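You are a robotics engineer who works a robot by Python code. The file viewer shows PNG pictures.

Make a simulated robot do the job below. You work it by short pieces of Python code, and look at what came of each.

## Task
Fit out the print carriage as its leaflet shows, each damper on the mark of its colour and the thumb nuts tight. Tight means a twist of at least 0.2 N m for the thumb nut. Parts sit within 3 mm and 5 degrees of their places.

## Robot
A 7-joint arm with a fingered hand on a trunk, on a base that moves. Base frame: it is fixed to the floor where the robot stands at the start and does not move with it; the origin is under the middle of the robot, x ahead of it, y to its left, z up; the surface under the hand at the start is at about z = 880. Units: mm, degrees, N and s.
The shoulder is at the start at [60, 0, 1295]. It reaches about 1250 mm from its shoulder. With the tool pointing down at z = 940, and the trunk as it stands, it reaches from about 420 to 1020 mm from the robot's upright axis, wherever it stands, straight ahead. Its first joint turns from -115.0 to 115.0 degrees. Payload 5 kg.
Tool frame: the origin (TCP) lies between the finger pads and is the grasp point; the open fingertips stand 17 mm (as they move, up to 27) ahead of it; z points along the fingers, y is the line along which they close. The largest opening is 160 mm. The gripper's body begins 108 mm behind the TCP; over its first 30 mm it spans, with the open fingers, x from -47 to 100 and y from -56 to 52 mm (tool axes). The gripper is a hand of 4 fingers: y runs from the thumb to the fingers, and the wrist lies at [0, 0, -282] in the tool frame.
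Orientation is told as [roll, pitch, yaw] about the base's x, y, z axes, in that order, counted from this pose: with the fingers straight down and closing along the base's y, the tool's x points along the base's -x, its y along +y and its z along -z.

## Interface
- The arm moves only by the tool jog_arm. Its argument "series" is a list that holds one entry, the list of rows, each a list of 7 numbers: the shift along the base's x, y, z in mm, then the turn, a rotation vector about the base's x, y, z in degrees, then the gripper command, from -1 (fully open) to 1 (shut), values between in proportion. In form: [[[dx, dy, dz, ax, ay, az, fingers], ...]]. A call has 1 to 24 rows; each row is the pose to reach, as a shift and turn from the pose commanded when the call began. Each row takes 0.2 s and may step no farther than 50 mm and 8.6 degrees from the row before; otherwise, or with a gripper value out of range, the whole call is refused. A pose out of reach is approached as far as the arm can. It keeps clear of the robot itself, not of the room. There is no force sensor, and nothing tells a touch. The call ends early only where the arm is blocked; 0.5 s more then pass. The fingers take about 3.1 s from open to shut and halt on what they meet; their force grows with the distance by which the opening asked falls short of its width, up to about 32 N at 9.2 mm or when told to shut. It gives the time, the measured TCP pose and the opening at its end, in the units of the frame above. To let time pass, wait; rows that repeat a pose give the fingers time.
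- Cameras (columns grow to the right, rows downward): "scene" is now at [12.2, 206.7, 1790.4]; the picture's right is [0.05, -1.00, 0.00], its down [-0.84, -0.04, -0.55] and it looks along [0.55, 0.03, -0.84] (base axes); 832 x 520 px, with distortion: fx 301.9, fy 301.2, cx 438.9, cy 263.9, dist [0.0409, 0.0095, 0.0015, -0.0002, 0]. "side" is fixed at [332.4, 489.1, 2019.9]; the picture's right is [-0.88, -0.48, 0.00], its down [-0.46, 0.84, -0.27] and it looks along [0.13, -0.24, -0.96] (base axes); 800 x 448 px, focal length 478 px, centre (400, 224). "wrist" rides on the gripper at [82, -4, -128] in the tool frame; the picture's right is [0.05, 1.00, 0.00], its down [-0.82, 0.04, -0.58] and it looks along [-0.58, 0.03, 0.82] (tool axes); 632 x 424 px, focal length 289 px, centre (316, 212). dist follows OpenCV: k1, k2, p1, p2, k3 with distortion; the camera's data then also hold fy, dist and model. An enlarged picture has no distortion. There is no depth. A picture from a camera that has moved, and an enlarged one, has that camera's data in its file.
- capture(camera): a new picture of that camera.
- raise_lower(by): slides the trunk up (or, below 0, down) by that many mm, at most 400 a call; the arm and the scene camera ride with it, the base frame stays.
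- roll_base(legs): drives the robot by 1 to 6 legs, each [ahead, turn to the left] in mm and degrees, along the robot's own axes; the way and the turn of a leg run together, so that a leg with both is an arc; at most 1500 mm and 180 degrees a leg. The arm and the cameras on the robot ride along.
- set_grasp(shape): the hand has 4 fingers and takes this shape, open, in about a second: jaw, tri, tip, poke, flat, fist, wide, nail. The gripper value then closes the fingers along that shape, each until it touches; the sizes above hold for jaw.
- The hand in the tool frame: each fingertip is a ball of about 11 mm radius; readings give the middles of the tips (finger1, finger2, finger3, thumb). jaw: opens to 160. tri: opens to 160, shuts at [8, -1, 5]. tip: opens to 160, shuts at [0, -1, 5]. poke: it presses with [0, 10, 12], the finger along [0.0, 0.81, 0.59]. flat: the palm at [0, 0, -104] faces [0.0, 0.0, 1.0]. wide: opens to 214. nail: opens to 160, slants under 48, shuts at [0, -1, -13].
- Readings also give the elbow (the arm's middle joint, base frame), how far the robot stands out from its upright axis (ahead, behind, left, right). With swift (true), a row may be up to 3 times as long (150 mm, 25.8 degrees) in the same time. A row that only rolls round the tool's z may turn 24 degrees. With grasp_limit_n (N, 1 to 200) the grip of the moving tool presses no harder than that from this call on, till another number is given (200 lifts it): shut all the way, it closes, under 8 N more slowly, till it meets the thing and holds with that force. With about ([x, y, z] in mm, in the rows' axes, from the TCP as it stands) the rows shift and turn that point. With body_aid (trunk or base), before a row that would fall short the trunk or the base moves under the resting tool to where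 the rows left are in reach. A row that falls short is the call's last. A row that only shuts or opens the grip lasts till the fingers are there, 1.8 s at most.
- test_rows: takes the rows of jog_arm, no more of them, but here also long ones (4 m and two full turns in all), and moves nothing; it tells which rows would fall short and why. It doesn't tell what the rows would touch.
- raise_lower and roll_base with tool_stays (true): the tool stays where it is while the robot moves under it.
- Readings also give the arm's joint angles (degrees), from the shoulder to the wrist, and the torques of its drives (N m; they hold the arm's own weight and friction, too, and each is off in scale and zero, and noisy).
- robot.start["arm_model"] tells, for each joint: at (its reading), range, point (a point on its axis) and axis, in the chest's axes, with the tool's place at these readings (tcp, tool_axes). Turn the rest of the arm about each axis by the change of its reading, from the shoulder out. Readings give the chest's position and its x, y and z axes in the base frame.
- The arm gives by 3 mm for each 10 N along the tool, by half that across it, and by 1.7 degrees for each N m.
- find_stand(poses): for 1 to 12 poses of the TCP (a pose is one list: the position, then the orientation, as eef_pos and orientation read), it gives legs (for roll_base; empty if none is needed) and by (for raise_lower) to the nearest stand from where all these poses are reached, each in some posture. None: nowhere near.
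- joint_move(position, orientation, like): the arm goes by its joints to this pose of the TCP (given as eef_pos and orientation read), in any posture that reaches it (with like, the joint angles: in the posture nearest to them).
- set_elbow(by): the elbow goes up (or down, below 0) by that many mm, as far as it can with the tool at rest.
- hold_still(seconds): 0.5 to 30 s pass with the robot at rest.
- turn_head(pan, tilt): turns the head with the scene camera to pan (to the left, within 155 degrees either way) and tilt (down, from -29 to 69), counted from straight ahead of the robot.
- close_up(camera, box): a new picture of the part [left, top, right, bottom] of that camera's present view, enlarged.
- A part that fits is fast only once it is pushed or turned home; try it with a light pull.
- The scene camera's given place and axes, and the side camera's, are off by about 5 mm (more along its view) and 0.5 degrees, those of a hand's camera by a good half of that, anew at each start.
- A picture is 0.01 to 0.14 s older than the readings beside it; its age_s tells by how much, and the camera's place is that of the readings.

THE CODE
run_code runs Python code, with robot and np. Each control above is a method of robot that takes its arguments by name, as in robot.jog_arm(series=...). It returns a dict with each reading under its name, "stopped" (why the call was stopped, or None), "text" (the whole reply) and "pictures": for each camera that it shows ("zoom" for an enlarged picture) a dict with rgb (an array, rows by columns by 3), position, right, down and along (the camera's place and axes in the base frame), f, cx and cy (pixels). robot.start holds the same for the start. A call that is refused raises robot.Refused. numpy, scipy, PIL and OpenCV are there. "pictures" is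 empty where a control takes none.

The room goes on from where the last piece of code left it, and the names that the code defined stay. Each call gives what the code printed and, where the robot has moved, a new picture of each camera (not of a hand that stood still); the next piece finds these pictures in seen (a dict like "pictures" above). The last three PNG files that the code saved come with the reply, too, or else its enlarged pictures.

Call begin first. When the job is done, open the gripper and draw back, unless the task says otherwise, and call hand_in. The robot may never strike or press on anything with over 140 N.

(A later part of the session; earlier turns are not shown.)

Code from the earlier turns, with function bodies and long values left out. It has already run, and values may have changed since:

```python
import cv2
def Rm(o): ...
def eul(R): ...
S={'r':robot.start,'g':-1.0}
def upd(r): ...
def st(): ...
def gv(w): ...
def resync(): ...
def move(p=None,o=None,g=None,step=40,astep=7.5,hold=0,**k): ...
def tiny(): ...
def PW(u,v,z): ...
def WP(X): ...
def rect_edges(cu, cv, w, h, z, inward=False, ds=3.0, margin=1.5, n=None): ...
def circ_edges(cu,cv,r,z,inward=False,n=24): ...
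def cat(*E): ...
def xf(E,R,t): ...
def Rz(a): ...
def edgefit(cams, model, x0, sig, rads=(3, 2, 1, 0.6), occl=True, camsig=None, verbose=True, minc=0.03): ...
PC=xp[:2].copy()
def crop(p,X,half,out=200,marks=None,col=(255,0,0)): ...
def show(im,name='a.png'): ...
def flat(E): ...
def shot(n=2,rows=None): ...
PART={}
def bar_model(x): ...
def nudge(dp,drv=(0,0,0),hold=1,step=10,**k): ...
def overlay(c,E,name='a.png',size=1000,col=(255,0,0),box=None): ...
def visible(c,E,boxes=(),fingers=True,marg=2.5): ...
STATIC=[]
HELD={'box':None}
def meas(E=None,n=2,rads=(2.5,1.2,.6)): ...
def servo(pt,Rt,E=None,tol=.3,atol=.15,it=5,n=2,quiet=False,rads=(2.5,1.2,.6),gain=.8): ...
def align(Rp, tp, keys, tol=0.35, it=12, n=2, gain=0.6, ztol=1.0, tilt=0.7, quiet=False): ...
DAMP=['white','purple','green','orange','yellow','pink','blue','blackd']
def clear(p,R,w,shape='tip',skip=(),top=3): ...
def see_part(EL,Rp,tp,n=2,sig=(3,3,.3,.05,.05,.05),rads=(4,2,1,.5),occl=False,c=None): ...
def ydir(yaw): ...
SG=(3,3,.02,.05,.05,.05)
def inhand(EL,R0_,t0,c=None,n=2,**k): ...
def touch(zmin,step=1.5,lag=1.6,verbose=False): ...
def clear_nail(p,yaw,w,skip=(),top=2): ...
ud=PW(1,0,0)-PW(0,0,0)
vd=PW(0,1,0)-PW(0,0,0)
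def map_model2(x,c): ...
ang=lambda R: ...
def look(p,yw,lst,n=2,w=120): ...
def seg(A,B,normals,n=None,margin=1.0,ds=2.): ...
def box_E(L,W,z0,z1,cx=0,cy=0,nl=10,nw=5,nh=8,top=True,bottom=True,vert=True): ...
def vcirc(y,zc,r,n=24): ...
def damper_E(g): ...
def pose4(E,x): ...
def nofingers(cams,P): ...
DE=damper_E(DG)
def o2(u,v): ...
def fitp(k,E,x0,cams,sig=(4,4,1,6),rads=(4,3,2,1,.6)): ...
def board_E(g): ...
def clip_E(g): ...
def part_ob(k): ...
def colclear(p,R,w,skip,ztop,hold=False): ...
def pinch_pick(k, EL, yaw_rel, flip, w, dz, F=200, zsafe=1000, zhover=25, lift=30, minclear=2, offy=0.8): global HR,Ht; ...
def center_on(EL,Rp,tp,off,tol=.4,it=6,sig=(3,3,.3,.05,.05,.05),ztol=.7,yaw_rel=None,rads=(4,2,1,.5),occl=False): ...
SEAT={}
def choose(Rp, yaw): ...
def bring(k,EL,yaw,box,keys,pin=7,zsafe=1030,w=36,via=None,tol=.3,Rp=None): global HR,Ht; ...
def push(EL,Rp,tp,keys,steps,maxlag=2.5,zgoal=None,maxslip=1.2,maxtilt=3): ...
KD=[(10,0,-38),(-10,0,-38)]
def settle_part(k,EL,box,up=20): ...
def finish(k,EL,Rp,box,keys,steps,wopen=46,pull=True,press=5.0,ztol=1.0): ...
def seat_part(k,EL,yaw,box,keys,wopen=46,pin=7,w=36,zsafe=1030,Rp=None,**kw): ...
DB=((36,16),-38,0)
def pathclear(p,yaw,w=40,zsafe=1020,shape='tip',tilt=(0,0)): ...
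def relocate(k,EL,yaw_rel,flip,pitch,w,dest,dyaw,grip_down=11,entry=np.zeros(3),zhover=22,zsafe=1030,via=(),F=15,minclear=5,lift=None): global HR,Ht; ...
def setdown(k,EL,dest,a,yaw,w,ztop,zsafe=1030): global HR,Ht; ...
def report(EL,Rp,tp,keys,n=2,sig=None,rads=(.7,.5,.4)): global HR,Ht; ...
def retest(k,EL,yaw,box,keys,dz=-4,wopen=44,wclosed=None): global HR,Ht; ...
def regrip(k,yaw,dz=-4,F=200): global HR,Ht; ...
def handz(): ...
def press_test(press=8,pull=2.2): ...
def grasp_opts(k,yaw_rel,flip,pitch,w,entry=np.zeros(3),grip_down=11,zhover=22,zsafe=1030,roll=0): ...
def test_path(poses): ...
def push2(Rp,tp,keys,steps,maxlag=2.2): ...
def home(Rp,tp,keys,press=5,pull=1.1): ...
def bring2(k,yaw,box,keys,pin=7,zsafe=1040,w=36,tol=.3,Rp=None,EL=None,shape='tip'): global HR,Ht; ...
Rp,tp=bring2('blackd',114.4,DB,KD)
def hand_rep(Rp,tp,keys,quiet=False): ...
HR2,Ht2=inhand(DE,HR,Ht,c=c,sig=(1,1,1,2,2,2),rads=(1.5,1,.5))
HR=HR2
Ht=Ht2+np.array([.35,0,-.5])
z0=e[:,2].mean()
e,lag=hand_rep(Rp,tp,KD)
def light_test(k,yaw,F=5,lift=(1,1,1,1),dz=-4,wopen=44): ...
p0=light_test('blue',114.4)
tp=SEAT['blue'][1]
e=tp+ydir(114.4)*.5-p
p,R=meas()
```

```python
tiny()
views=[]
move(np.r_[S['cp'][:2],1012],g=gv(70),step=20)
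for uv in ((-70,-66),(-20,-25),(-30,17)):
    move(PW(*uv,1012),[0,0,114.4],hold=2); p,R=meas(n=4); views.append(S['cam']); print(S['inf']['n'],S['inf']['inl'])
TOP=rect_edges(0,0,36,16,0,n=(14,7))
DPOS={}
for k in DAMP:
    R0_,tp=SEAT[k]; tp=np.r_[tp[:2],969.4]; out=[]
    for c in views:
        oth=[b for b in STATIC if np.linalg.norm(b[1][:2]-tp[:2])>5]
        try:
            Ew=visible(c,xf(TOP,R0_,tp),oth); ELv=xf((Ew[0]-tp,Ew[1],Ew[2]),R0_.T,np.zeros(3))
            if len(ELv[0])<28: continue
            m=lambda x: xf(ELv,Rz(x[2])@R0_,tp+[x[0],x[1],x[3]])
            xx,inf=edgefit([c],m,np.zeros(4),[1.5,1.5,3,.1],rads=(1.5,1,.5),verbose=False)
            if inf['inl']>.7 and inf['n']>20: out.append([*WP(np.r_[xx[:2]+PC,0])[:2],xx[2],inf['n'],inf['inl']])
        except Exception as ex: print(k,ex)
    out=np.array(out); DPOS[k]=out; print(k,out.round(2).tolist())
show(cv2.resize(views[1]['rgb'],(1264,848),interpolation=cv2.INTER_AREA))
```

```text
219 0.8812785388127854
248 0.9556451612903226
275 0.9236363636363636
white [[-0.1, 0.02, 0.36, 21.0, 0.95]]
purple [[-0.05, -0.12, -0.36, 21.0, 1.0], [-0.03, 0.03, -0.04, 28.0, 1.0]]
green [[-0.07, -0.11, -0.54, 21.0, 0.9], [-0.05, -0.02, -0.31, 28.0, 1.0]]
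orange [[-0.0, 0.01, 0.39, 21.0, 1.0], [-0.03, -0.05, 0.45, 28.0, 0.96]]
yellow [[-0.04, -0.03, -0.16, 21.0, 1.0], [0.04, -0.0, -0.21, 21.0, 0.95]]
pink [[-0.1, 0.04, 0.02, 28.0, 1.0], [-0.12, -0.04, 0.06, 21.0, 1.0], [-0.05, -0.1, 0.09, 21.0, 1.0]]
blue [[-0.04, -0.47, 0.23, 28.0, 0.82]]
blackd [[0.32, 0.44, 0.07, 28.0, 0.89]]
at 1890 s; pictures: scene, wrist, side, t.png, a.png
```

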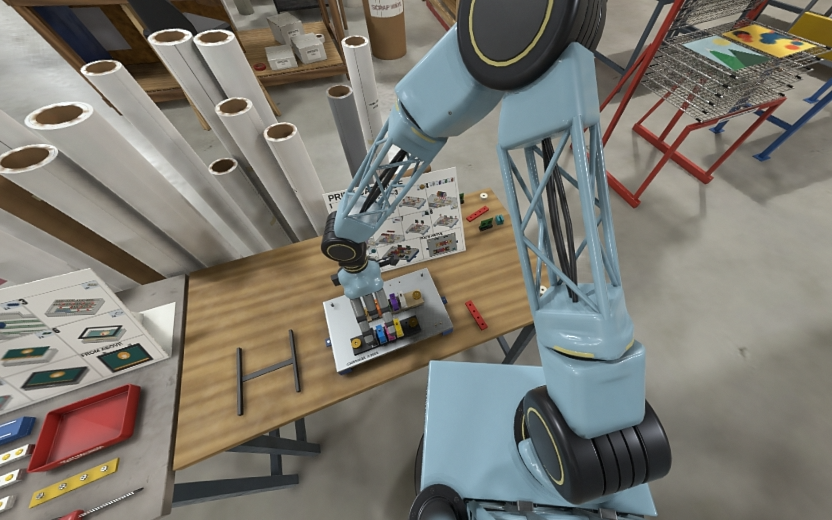

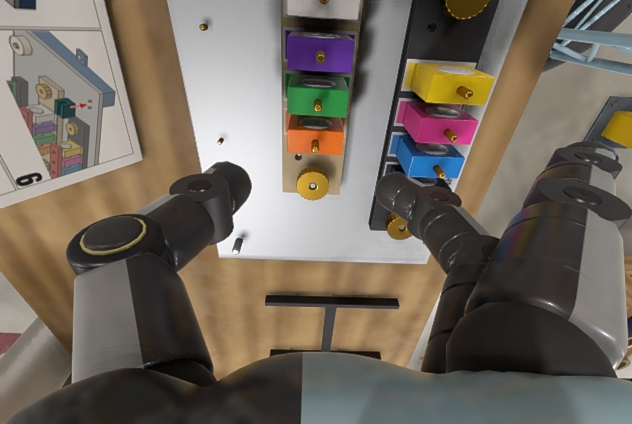

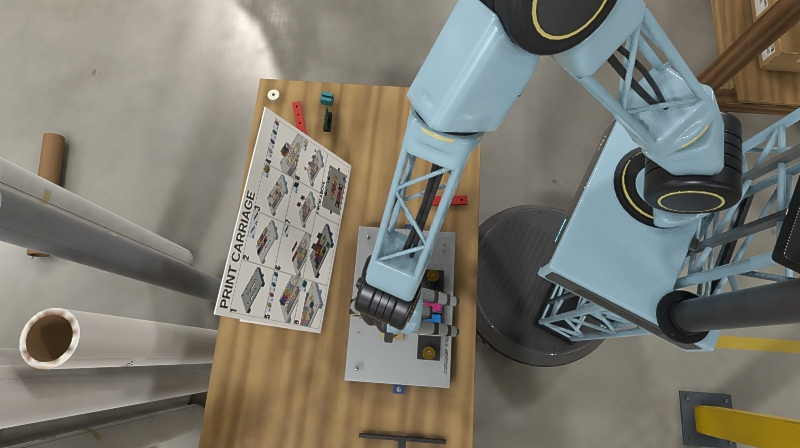

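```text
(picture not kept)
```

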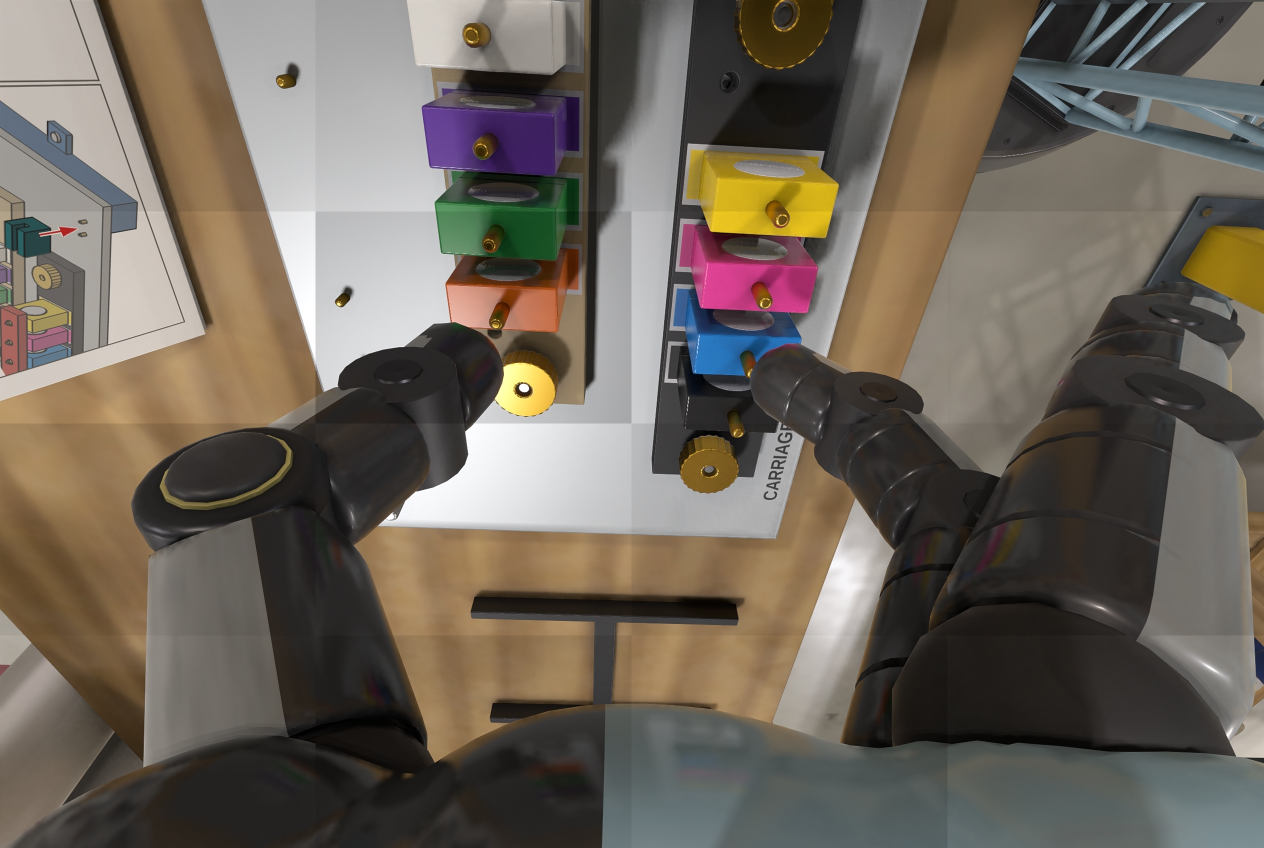

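```python
tiny()
def row_view(row,u=None,z=1008):
    ks=['yellow','pink','blue','blackd'] if row=='F' else ['white','purple','green','orange']
    cu=WP(np.mean([SEAT[k][1] for k in ks],0))
    move(np.r_[S['cp'][:2],max(z,S['cp'][2])]); move(PW(cu[0]-50 if u is None else u,cu[1],z),[0,0,114.4],g=gv(70),hold=2); p,R=meas(n=4); c=S['cam']; ims=[]
    for k in ks:
        R0_,tp=SEAT[k]; tp=np.r_[tp[:2],969.4]; oth=[b for b in STATIC if np.linalg.norm(b[1][:2]-tp[:2])>5]
        Ew=visible(c,xf(TOP,R0_,tp),oth); ELv=xf((Ew[0]-tp,Ew[1],Ew[2]),R0_.T,np.zeros(3))
        m=lambda x: xf(ELv,Rz(x[2])@R0_,tp+[x[0],x[1],x[3]])
        xx,inf=edgefit([c],m,np.zeros(4),[1.5,1.5,3,.05],rads=(1.5,1,.5),verbose=False)
        print(k,WP(np.r_[xx[:2]+PC,0])[:2],'rot %.2f'%xx[2],inf['n'],'%.2f'%inf['inl'])
        ims.append(crop(c,tp+[0,0,3],24,480,marks=np.vstack([xf(TOP,R0_,tp)[0],circ_edges(*tp[:2],2,980.4,n=8)[0]])))
    show(np.vstack([np.hstack(ims[:2]),np.hstack(ims[2:])]))
row_view('F',u=-82)
```

```text
yellow [0. 0.] rot 0.00 0 0.00
pink [-0.06  0.04] rot 0.01 42 0.83
blue [-0.06 -0.42] rot 0.11 28 0.82
blackd [0.37 0.38] rot 0.06 28 0.89
at 1891 s; pictures: scene, wrist, side, t.png, a.png
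```

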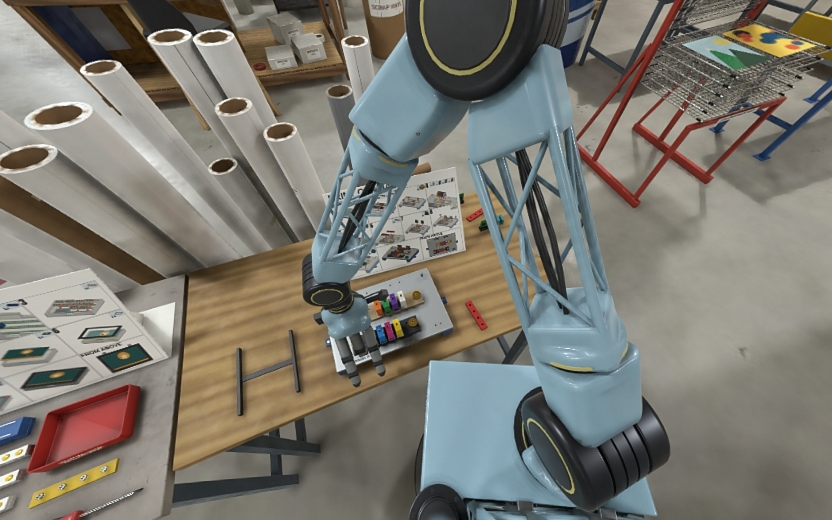

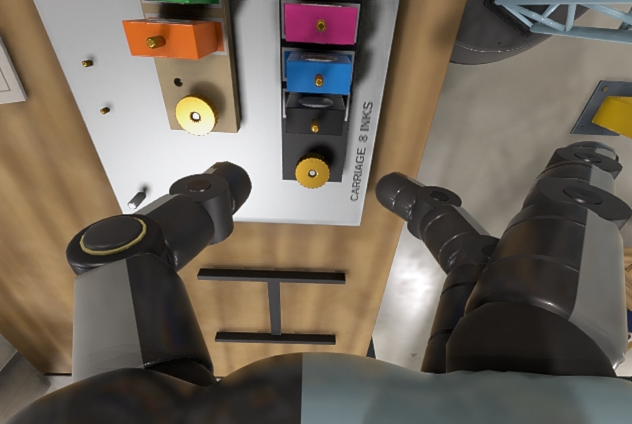

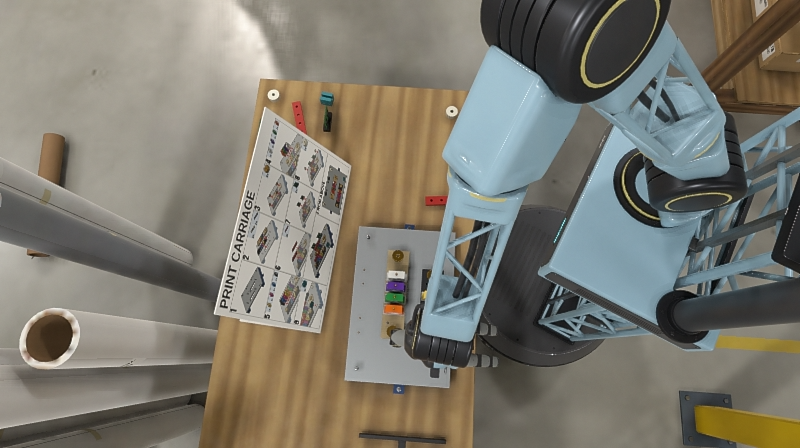

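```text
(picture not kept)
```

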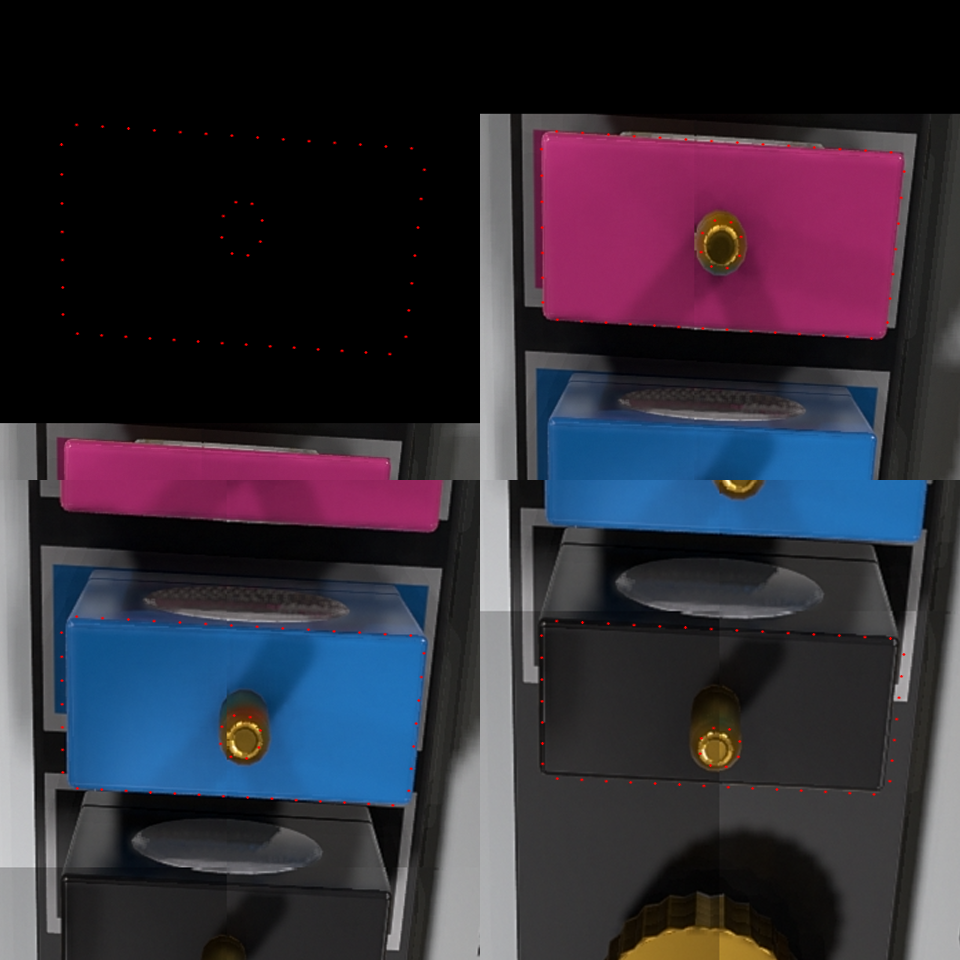

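```python
tiny()
def top_press(X,yaw,w=8,press=6,zh=1008,up=None,dz=17.5):
    # X = point on the top between the two fingertips
    pt=np.array(X)+ydir(yaw)*1.2+[0,0,dz]; Rt=Rm([0,0,yaw])
    move(np.r_[S['cp'][:2],max(zh,S['cp'][2])]); move(np.r_[pt[:2],zh],[0,0,yaw],g=gv(w),hold=4)
    p,R=servo(pt+[0,0,15],Rt,tol=.35,atol=.6,it=6,quiet=True); l0=(p-S['cp'])[2]
    nudge([0,0,-12],step=5)
    for i in range(8):
        nudge([0,0,-1.5]); p,R=meas(); lag=(p-S['cp'])[2]
        if lag>l0+2: break
    print('touch at',p[2]-X[2],'lag %.1f (free %.1f)'%(lag,l0))
    nudge([0,0,lag-l0-press],hold=3); p,R=meas(); print('pressed',WP(p-pt+[*PC,0]),'lag %.1f'%(p-S['cp'])[2],'w',S['r']['gripper_width'])
    nudge([0,0,press+20],step=6)
for k in ('blue','blackd'):
    top_press(np.r_[SEAT[k][1][:2],969.4],114.4)
row_view('F',u=-70)
```

```text
touch at 19.21616166620811 lag 4.8 (free 1.8)
pressed [ 0.26 -0.11  1.44] lag 7.6 w 9.0
touch at 19.198709155974825 lag 3.4 (free 1.3)
pressed [0.68 1.18 0.17] lag 5.8 w 10.1
yellow [-0.53 -0.78] rot -2.14 20 0.85
pink [-0.13  0.  ] rot 0.02 28 1.00
blue [-0.13 -0.01] rot 0.35 28 1.00
blackd [-0.03 -0.05] rot 0.06 28 0.86
at 1913 s; pictures: scene, wrist, side, t.png, a.png
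```

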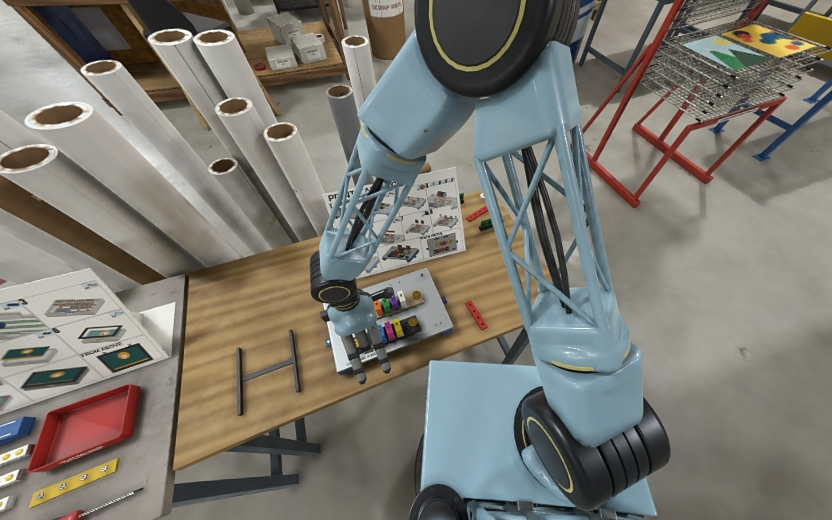

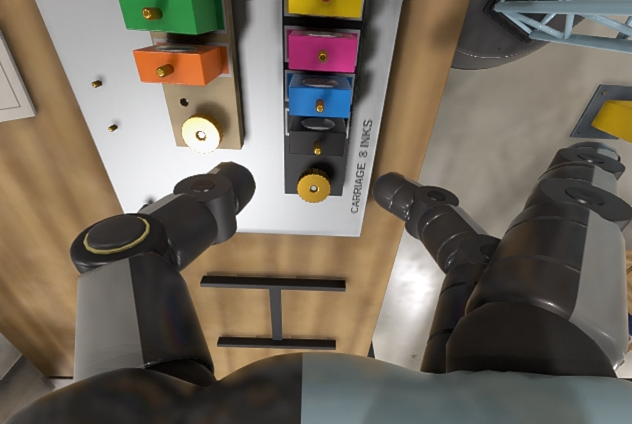

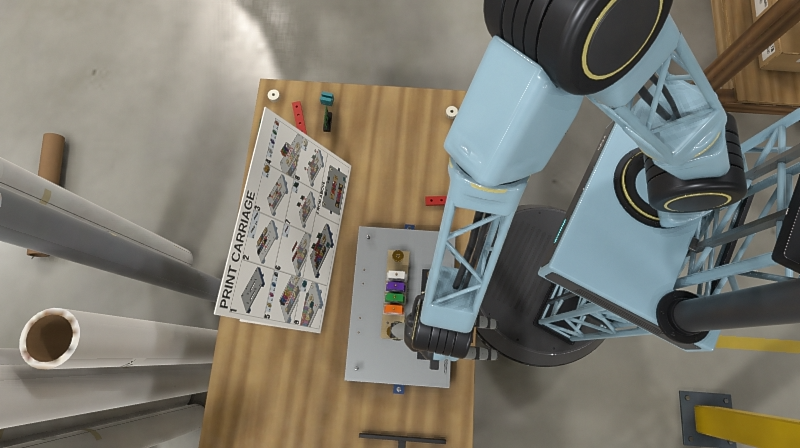

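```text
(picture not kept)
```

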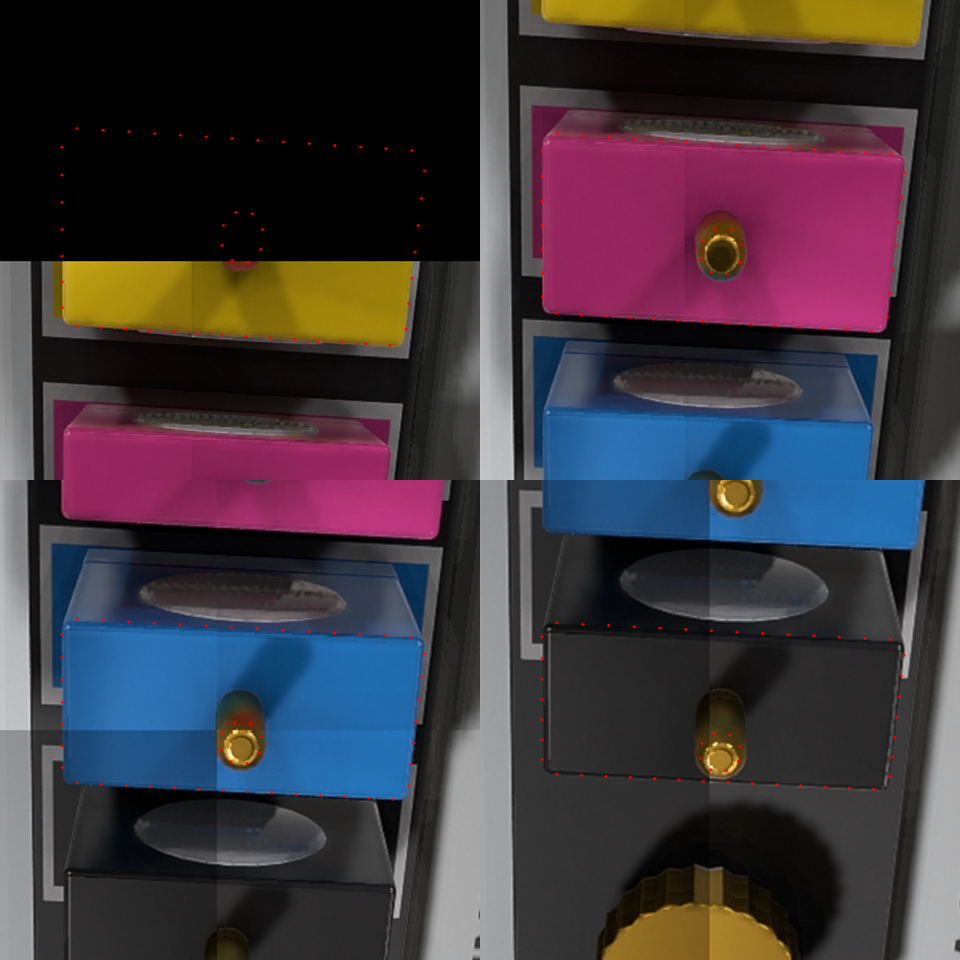

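```python
tiny()
print([(j['range']) for j in robot.start['arm_model']['joints']] if 'joints' in robot.start['arm_model'] else robot.start['arm_model'])
for k in ('bar1','bar2'):
    x=PART[k]; print(k,x,WP(x[:3]))
    for yaw in (x[3],x[3]-180):
        for s in (-20,0,20):
            q=np.r_[x[:2]+s*np.array([np.cos(np.radians(x[3])),np.sin(np.radians(x[3]))]),879]
            print('  yaw %.1f s %d'%(yaw,s),min(clear(np.r_[q[:2],h],yaw,34,'nail',skip=[k],top=1)[0] for h in np.arange(879,1010,8)),min(clear_nail(np.r_[q[:2],h],yaw,22,[k],1)[0] for h in np.arange(890,1010,8)))
for row,ks in (('R',['white','purple','green','orange']),('F',['yellow','pink','blue','blackd'])):
    cc=np.mean([SEAT[k][1] for k in ks],0); cc[2]=969.4-1.5
    for yaw in (114.4,-65.6): print(row,yaw,clear_nail(cc,yaw,22,ks,3))
for k in ('board1','board2','clip','roller1','roller2'): print(k,PART[k],WP(PART[k][:3]))
```

```text
{'at': [22.48, 22.11, 21.03, 113.39, -10.67, 46.33, -85.48], 'range': [[-112.0, 112.0], [-18.0, 155.0], [-147.0, 147.0], [2.0, 147.0], [-164.0, 164.0], [-115.0, 115.0], [-172.0, 172.0]], 'point': [[59.9, 0.0, -99.9], [59.9, 0.0, 0.1], [112.0, -21.6, 138.8], [273.9, -71.9, 447.4], [410.1, -69.0, 376.4], [636.1, -50.9, 160.1], [636.2, -50.8, 90.1]], 'axis': [[0.0001, 0.0, -1.0], [0.3824, 0.924, 0.0001], [0.3477, -0.1439, 0.9265], [0.0498, 0.9896, 0.1351], [0.7213, 0.0579, -0.6902], [-0.079, 0.9969, 0.0011], [0.0004, 0.0011, -1.0]], 'slides': [False, False, False, False, False, False, False], 'tcp': [636.3, -50.6, -121.6], 'tool_axes': [[-1.0, -0.0002, -0.0004], [-0.0002, 1.0, 0.0011], [0.0004, 0.0011, -1.0]]}
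bar1 [408.6  105.73 889.22  29.66 103.55  21.87  24.9    2.97] [265.56 -93.16 889.22]
  yaw 29.7 s -20 (-10.4, 'plate') (-10.1, 'plate')
  yaw 29.7 s 0 (-11.1, 'plate') (-10.8, 'plate')
  yaw 29.7 s 20 (-10.9, 'plate') (-10.7, 'plate')
  yaw -150.3 s -20 (10.1, 'plate') (18.5, 'plate')
  yaw -150.3 s 0 (8.3, 'plate') (16.8, 'plate')
  yaw -150.3 s 20 (6.8, 'plate') (15.4, 'plate')
bar2 [848.61  92.34 889.07 131.84 103.65  21.86  24.94   2.91] [460.91 301.34 889.07]
  yaw 131.8 s -20 (-1.9, 'board1') (-6.3, 'clip')
  yaw 131.8 s 0 (-5.8, 'board1') (-9.3, 'clip')
  yaw 131.8 s 20 (-9.0, 'board1') (-1.9, 'board1')
  yaw -48.2 s -20 (-10.7, 'board2') (-9.9, 'board2')
  yaw -48.2 s 0 (-10.7, 'board2') (-10.6, 'board2')
  yaw -48.2 s 20 (-14.8, 'leaflet') (-15.0, 'leaflet')
R 114.4 [(-10.0, 'pink'), (2.2, 'blue'), (7.5, 'nut3')]
R -65.6 [(10.1, 'yellow'), (16.2, 'pink'), (30.1, 'b3')]
F 114.4 [(10.3, 'orange'), (16.2, 'green'), (31.8, 'black')]
F -65.6 [(-10.0, 'green'), (2.3, 'purple'), (7.4, 'nut1')]
board1 [779.68  62.43 930.53 114.77] [459.4  226.22 930.53]
board2 [905.67 173.67 929.21 116.36] [410.71 387.08 929.21]
clip [813.06   9.04 905.43  15.33] [521.85 234.34 905.43]
roller1 [943.52  65.8  894.34  15.04   4.09] [524.55 376.58 894.34]
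roller2 [ 507.49 -114.33  894.27   15.02    4.08] [506.81 -94.85 894.27]
at 1913 s; pictures: t.png
```

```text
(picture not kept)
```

```python
tiny()
x=PART['bar1']; c=S['cp']; st()
def yaw_path(p0,y0,p1,y1,n=6): return [(np.array(p0)+(np.array(p1)-p0)*s,[0,0,y0+(y1-y0)*s]) for s in np.linspace(0,1,n+1)[1:]]
cc=np.mean([SEAT[k][1] for k in ['white','purple','green','orange']],0)
for y1 in (-150.3,209.7):
    P=yaw_path(np.r_[c[:2],1030],114.4,np.r_[x[:2],1030],y1)+[(np.r_[x[:2],879],[0,0,y1]),(np.r_[x[:2],1030],[0,0,y1])]
    print(y1,test_path(P))
P=yaw_path(np.r_[c[:2],1030],114.4,np.r_[x[:2],1030],-150.3)+[(np.r_[x[:2],879],[0,0,-150.3]),(np.r_[x[:2],1030],[0,0,-150.3])]+yaw_path(np.r_[x[:2],1030],-150.3,np.r_[cc[:2],1030],-65.6,3)
print(test_path(P))
print(SG)
```

```text
t 1913.2 pos [295.3, 421.7, 1010.0] ori [-0.2, -0.1, 114.2] w 61.2 q [-26.5, 36.5, 40.2, 130.4, -50.6, 29.8, -97.0] tq [-1.89, -26.64, 9.94, -5.08, 0.18, -0.04, -0.12]
-150.3 would fall short: row 5, 6, 7, 8 (row 5: joint 4, 7 at its end (1 is at the shoulder); short by 11.0 mm and 65.0 degrees; another posture of the arm reaches the last pose; with body_aid the robot looks for a place from which the rows are in reach)
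fingertips at the last pose, as now bent (base frame): [[495.0, 13.0, 1045.0], [430.0, 67.0, 1026.0], [444.0, -18.0, 1047.0], [385.0, 145.0, 1028.0]]
209.7 would fall short: row 5, 6, 7, 8 (row 5: joint 4, 7 at its end (1 is at the shoulder); short by 16.0 mm and 5.0 degrees; another posture of the arm reaches the last pose; with body_aid the robot looks for a place from which the rows are in reach)
fingertips at the last pose, as now bent (base frame): [[495.0, 13.0, 1045.0], [430.0, 67.0, 1026.0], [444.0, -18.0, 1047.0], [385.0, 145.0, 1028.0]]
would fall short: row 5, 6, 7, 8, 9, 10, 11 (row 5: joint 4, 7 at its end (1 is at the shoulder); short by 11.0 mm and 65.0 degrees; another posture of the arm reaches the last pose; with body_aid the robot looks for a place from which the rows are in reach)
fingertips at the last pose, as now bent (base frame): [[505.0, 453.0, 1045.0], [446.0, 393.0, 1026.0], [532.0, 399.0, 1047.0], [364.0, 356.0, 1028.0]]
(3, 3, 0.02, 0.05, 0.05, 0.05)
at 1913 s; pictures: scene, wrist, side, t.png
```

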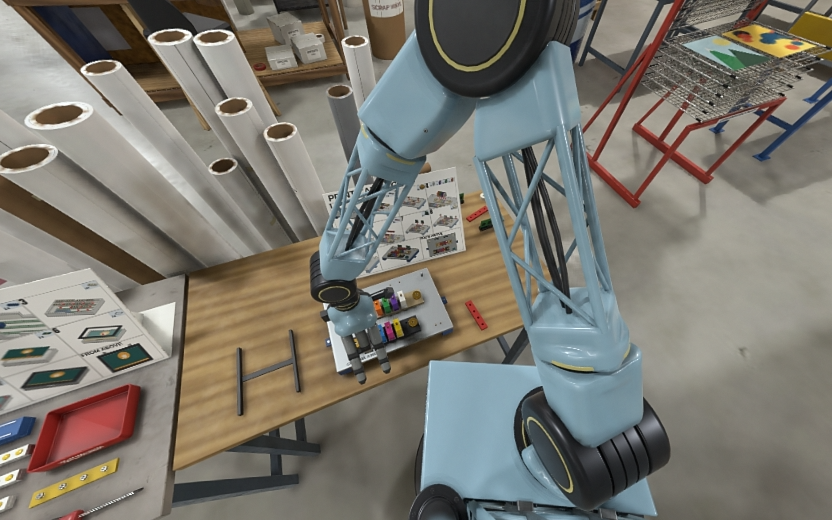

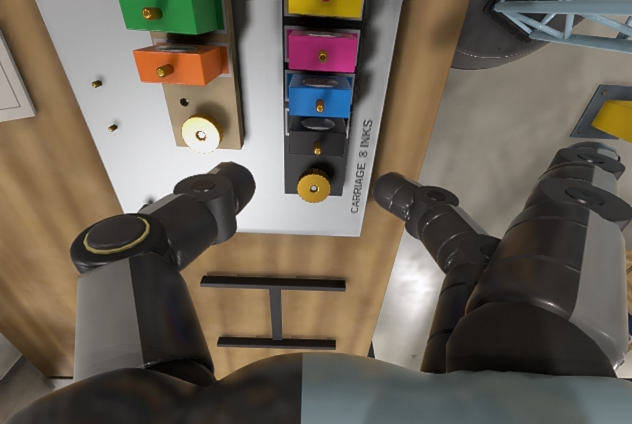

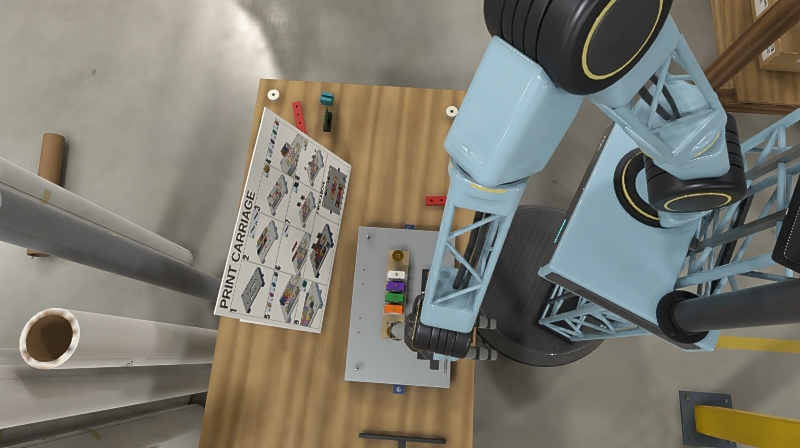

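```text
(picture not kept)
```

```python
tiny()
print(S['r'].get('chest'), [k for k in S['r'].keys()])
r=robot.raise_lower(by=130); print(r['text']); upd(r); resync(); c=S['cp']; print(c,S['yaw'],S['g'])
for y1 in (-150.3,209.7):
    P=yaw_path(c,114.4,np.r_[x[:2],1020],y1)+[(np.r_[x[:2],879],[0,0,y1]),(np.r_[x[:2],1020],[0,0,y1])]
    print(y1,test_path(P))
```

```text
None ['stopped', 'text', 't', 'eef_pos', 'orientation', 'gripper_width', 'shape', 'fingertips', 'joint angles', 'joint torques', 'elbow', "joints allow a turn about the tool's z of", 'trunk travel left (down, up)', 'robot x, y, heading', 'stands out', 'chest position', 'chest axes', 'head pan, tilt', 'pictures']
t: 1915.4
eef_pos: [295.0, 422.8, 1140.3]
orientation: [-0.1, -0.1, 114.2]
gripper_width: 69.6
shape: tip
fingertips: [[30.3, 123.3, -13.4], [0.5, 44.9, 5.7], [-30.2, 124.3, -15.3], [0.2, -47.9, 4.3]]
joint angles: [-26.2, 36.6, 40.6, 130.3, -50.9, 30.1, -96.7]
joint torques: [-2.92, -26.31, 8.49, -5.58, 0.44, 0.11, -0.35]
elbow: [340.8, 170.6, 1806.5]
trunk travel left (down, up): [-780.0, 210.0]
robot x, y, heading: [-1.4, -2.8, -0.2]
stands out: [424.0, 310.0, 487.0, 350.0]
chest position: [-0.4, 0.3, 1424.9]
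chest axes: [[1.0, 0.0, -0.0001], [0.0, 1.0, -0.0002], [0.0001, 0.0002, 1.0]]
head pan, tilt: [2.7, 56.7]
[ 295.   422.8 1140.3] 114.4 0.125
-150.3 every row is in reach
fingertips at the last pose, as now bent (base frame): [[495.0, 13.0, 1033.0], [430.0, 66.0, 1014.0], [444.0, -18.0, 1035.0], [384.0, 147.0, 1015.0]]
209.7 every row is in reach
fingertips at the last pose, as now bent (base frame): [[495.0, 13.0, 1033.0], [430.0, 66.0, 1014.0], [444.0, -18.0, 1035.0], [384.0, 147.0, 1015.0]]
at 1915 s; pictures: scene, wrist, side, t.png
```

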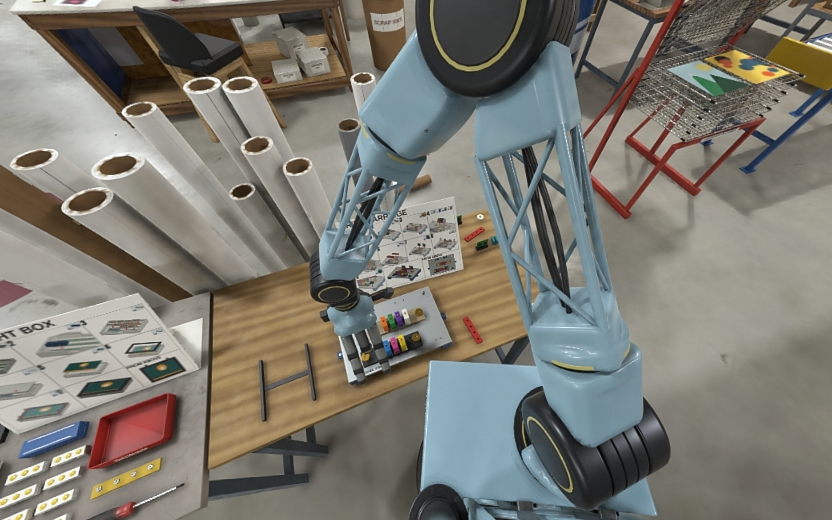

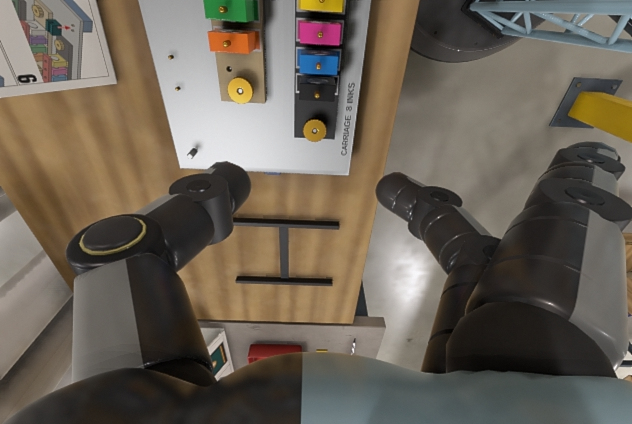

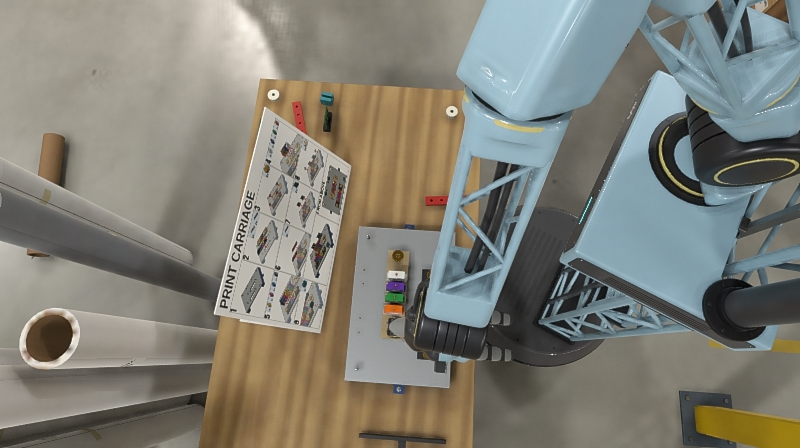

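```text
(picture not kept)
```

```python
tiny()
r=robot.set_grasp(shape='nail'); upd(r); S['g']=-1
move(g=gv(36),hold=4)
BAR=cat(box_E(103.7,21.9,-9.2,0,nl=24,nw=6,nh=3),*[flat(circ_edges(u*24.97,0,2.95,0,True,14)) for u in(-1.5,-.5,.5,1.5)])
BART=cat(rect_edges(0,0,103.7,21.9,0,n=(24,6)),*[flat(circ_edges(u*24.97,0,2.95,0,True,14)) for u in(-1.5,-.5,.5,1.5)])
print(pathclear(np.r_[x[:2],1020],209.7,36,1060,'nail'))
move(np.r_[x[:2],1060],[0,0,209.7]); move(np.r_[x[:2],930],step=25,hold=2); st()
p,R,Rp,tp=see_part(BAR,Rz(x[3]),np.array(x[:3]),sig=(3,3,.3,.05,.05,3),rads=(4,2,1,.5),occl=True,n=4); print(tp,ang(Rp),S['pinf']['inl'])
im=overlay(S['cam'],S['pE'],box=(.3,0,.7,.6),size=700)
```

```text
(inf, 'H1')
t 1928.1 pos [409.5, 105.3, 929.4] ori [0.1, 0.0, -150.4] w 36.4 q [0.6, 58.1, 16.7, 138.5, -136.9, 20.9, -152.4] tq [-2.24, -29.76, 4.64, 5.85, 0.16, 0.17, -0.27]
[409.39 106.31 889.01] 30.02405939057336 0.6328125
at 1928 s; pictures: scene, wrist, side, t.png, a.png
```

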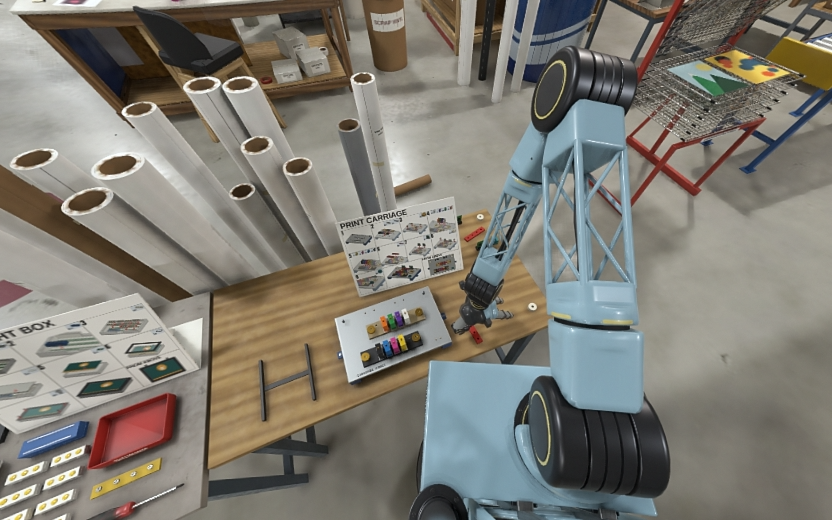

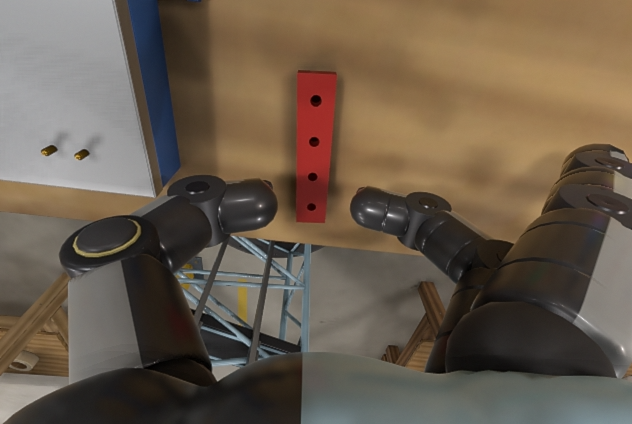

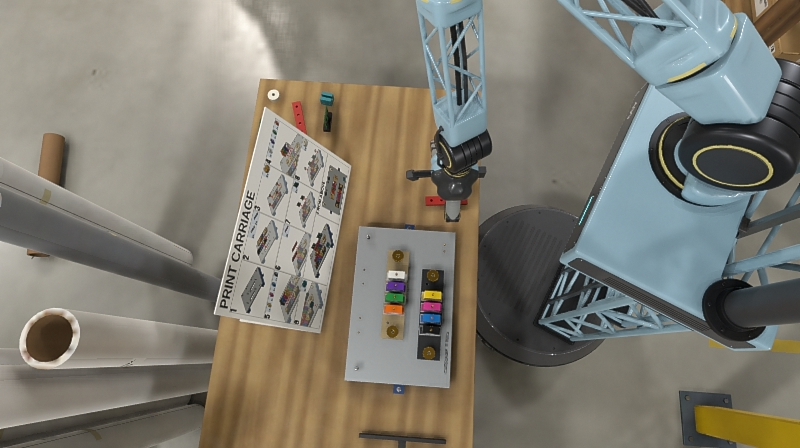

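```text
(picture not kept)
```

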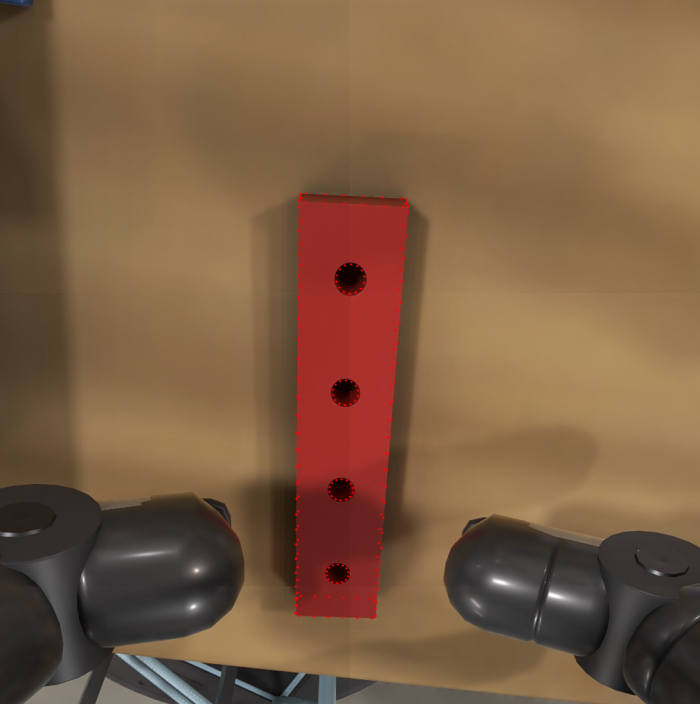

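```python
tiny()
nudge([0,0,-25],step=10); c=shot(4)
xb,inf=edgefit([c],bar_model,np.r_[tp,ang(Rp),103.7,21.9,24.97,3.3],[2,2,.1,2,1,1,.3,.5],rads=(1.5,.8,.5,.3)); 
L,W,PIT,HRAD=xb[4:]
BAR=cat(box_E(L,W,-9.2,0,nl=24,nw=6,nh=3),*[flat(circ_edges(u*PIT,0,HRAD,0,True,14)) for u in(-1.5,-.5,.5,1.5)])
def flat_down(k,EL,Rp,tp,yaw_rel,offx=0):
    global HR,Ht
    z=PART[k][2]; sg=(2,2,.05,.05,.05,2); yaw=eul(S['cR'])[2]; ox=Rm([0,0,yaw])[:,0]*offx
    p,R,Rp,tp=center_on(EL,Rp,np.r_[tp[:2],z],ydir(yaw)*.7+ox+[0,0,S['cp'][2]-z],sig=sg,tol=.8,it=3,ztol=2,yaw_rel=yaw_rel,occl=True)
    move(np.r_[S['cp'][:2],883],step=7,hold=1)
    p,R,Rp,tp=center_on(EL,Rp,np.r_[tp[:2],z],ydir(yaw)*.7+ox+[0,0,882.5-z],sig=sg,tol=.5,it=5,ztol=1.5,yaw_rel=yaw_rel,occl=True); l0=(p-S['cp'])[2]
    p=touch(873,step=1.2,lag=l0+1.3)
    p,R,Rp,tp=see_part(EL,Rp,np.r_[tp[:2],z],sig=sg,n=3,occl=True); HR=R.T@Rp; Ht=R.T@(tp-p); print('down',p,p-S['cp'],Ht)
flat_down('bar1',BAR,Rz(xb[3]),xb[:3],180)
im=overlay(S['cam'],S['pE'],box=(.3,0,.7,.7),size=700)
```

```text
fit [409.06 106.04 889.01  30.08 103.71  22.01  25.     3.33] n 118 med 0.02 inl 1.00
centred 1 [-0.02  0.13  1.21] dyaw -0.1 part [408.89 106.56 889.18] inl 0.98
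centred 1 [ 0.44 -0.    0.05] dyaw -0.1 part [409.43 106.29 889.2 ] inl 1.00
down [408.52 107.9  879.08] [-0.42  1.22  0.84] [ -0.58   0.94 -10.18]
at 1933 s; pictures: scene, wrist, side, t.png, a.png
```

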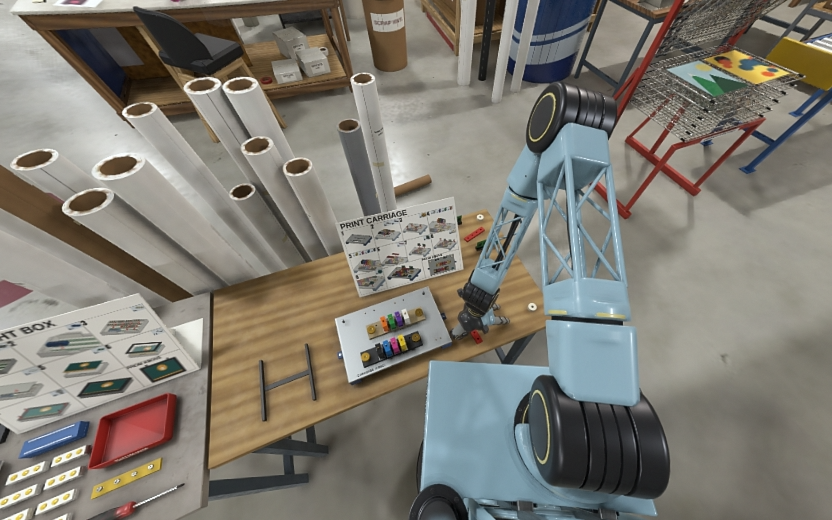

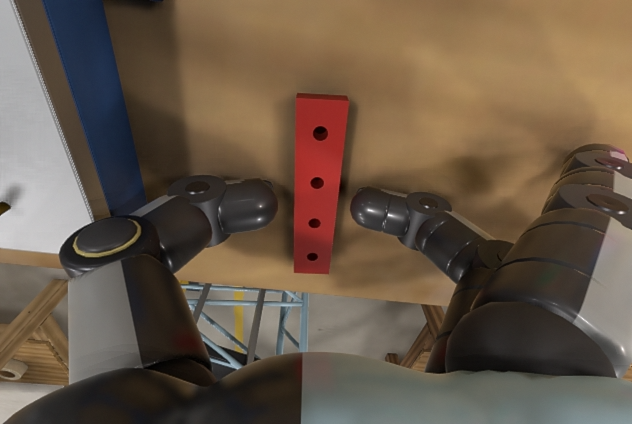

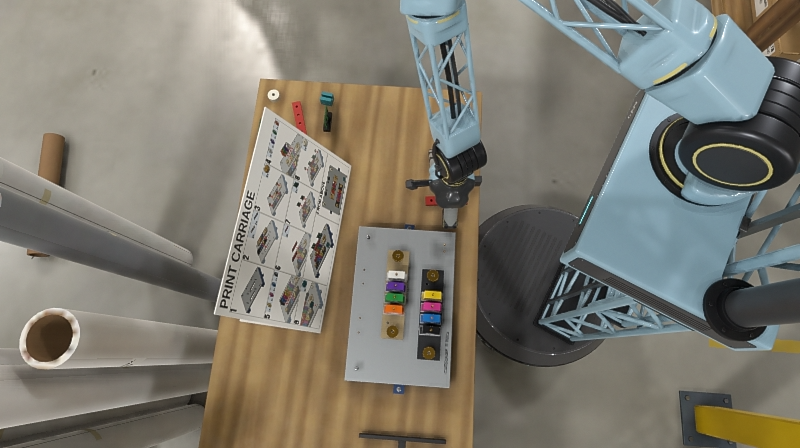

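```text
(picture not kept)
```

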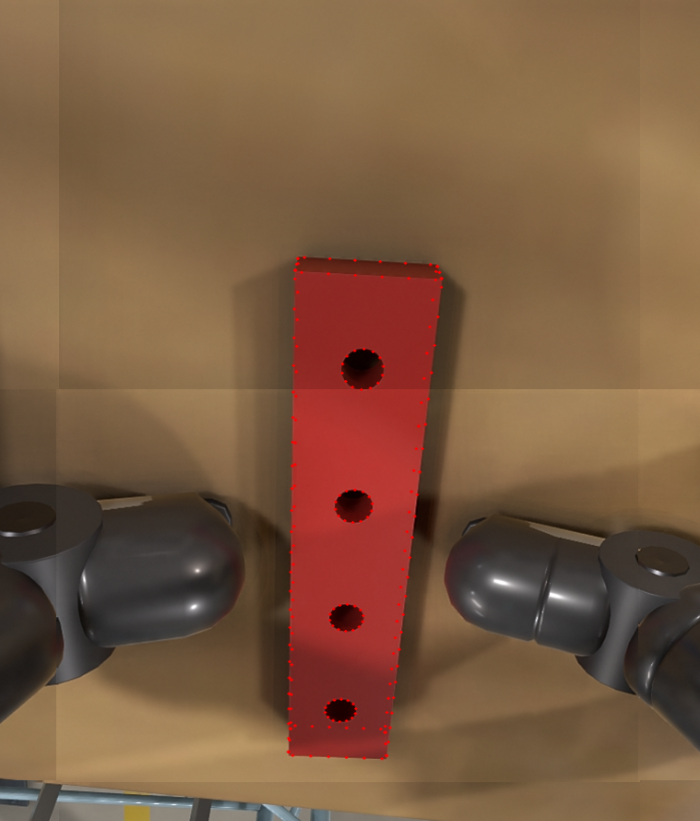

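```python
tiny()
nudge([0,0,-.8]); p,R,Rp,tp=see_part(BAR,Rz(xb[3]),np.r_[xb[:2],889.2],sig=(2,2,.05,.05,.05,2),n=2,occl=True); HR=R.T@Rp; Ht=R.T@(tp-p); print(p,p-S['cp'],Ht)
move(g=1,hold=6,grasp_limit_n=5); print(S['r']['gripper_width'],S['r']['fingertips'])
HR,Ht=inhand(BAR,HR,Ht,sig=(1,2,2,3,3,3))
nudge([0,0,8],step=8); HR,Ht=inhand(BAR,HR,Ht,sig=(1,2,3,5,5,3),rads=(4,2,1,.5)); print(S['r']['gripper_width'],S['r']['fingertips'], eul(HR))
im=overlay(S['tcam'],S['hE'],box=(.3,0,.7,.7),size=700)
```

```text
[408.61 107.67 878.97] [-0.33  0.99  1.53] [ -0.59   0.75 -10.25]
17.0 [[29.6, 115.6, -7.8], [-0.6, 16.8, -11.8], [-29.7, 116.3, -7.9], [-0.2, -23.3, -15.0]]
in hand t [ -0.24  -2.19 -10.64] tilt [  -0.01   -0.49 -179.49] n 119 inl 0.99
in hand t [ -0.25  -1.97 -10.37] tilt [  -0.01   -1.6  -179.48] n 117 inl 1.00
16.6 [[29.7, 105.8, -1.7], [-0.6, 16.8, -11.8], [-30.1, 106.5, -1.5], [-0.2, -23.3, -15.0]] [   1.02   -0.01 -179.48]
at 1937 s; pictures: scene, wrist, side, t.png, a.png
```

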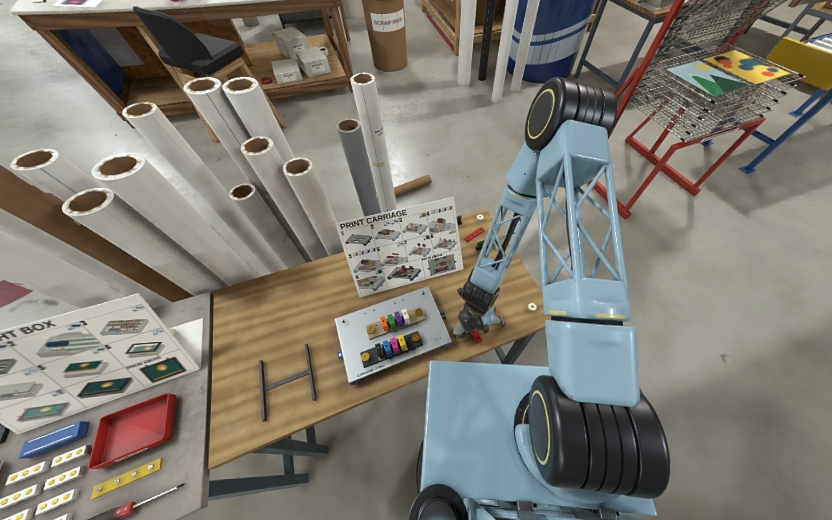

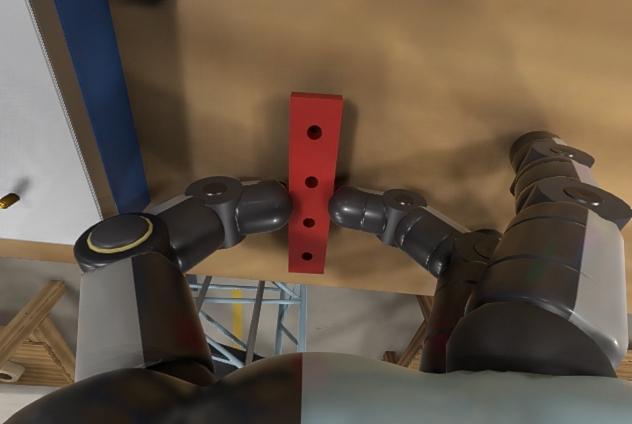

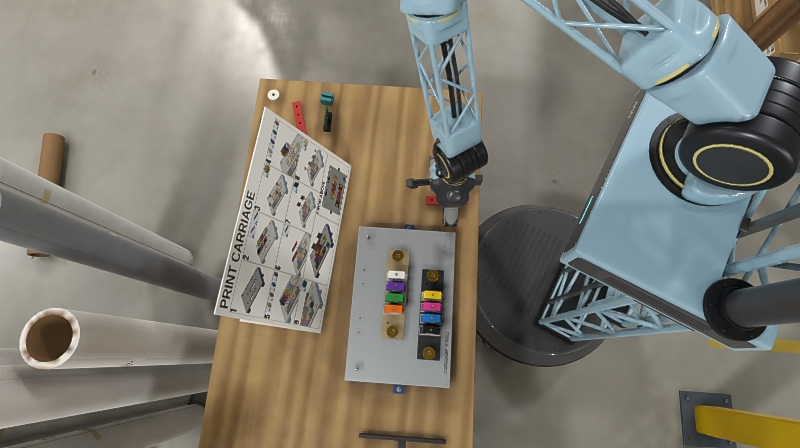

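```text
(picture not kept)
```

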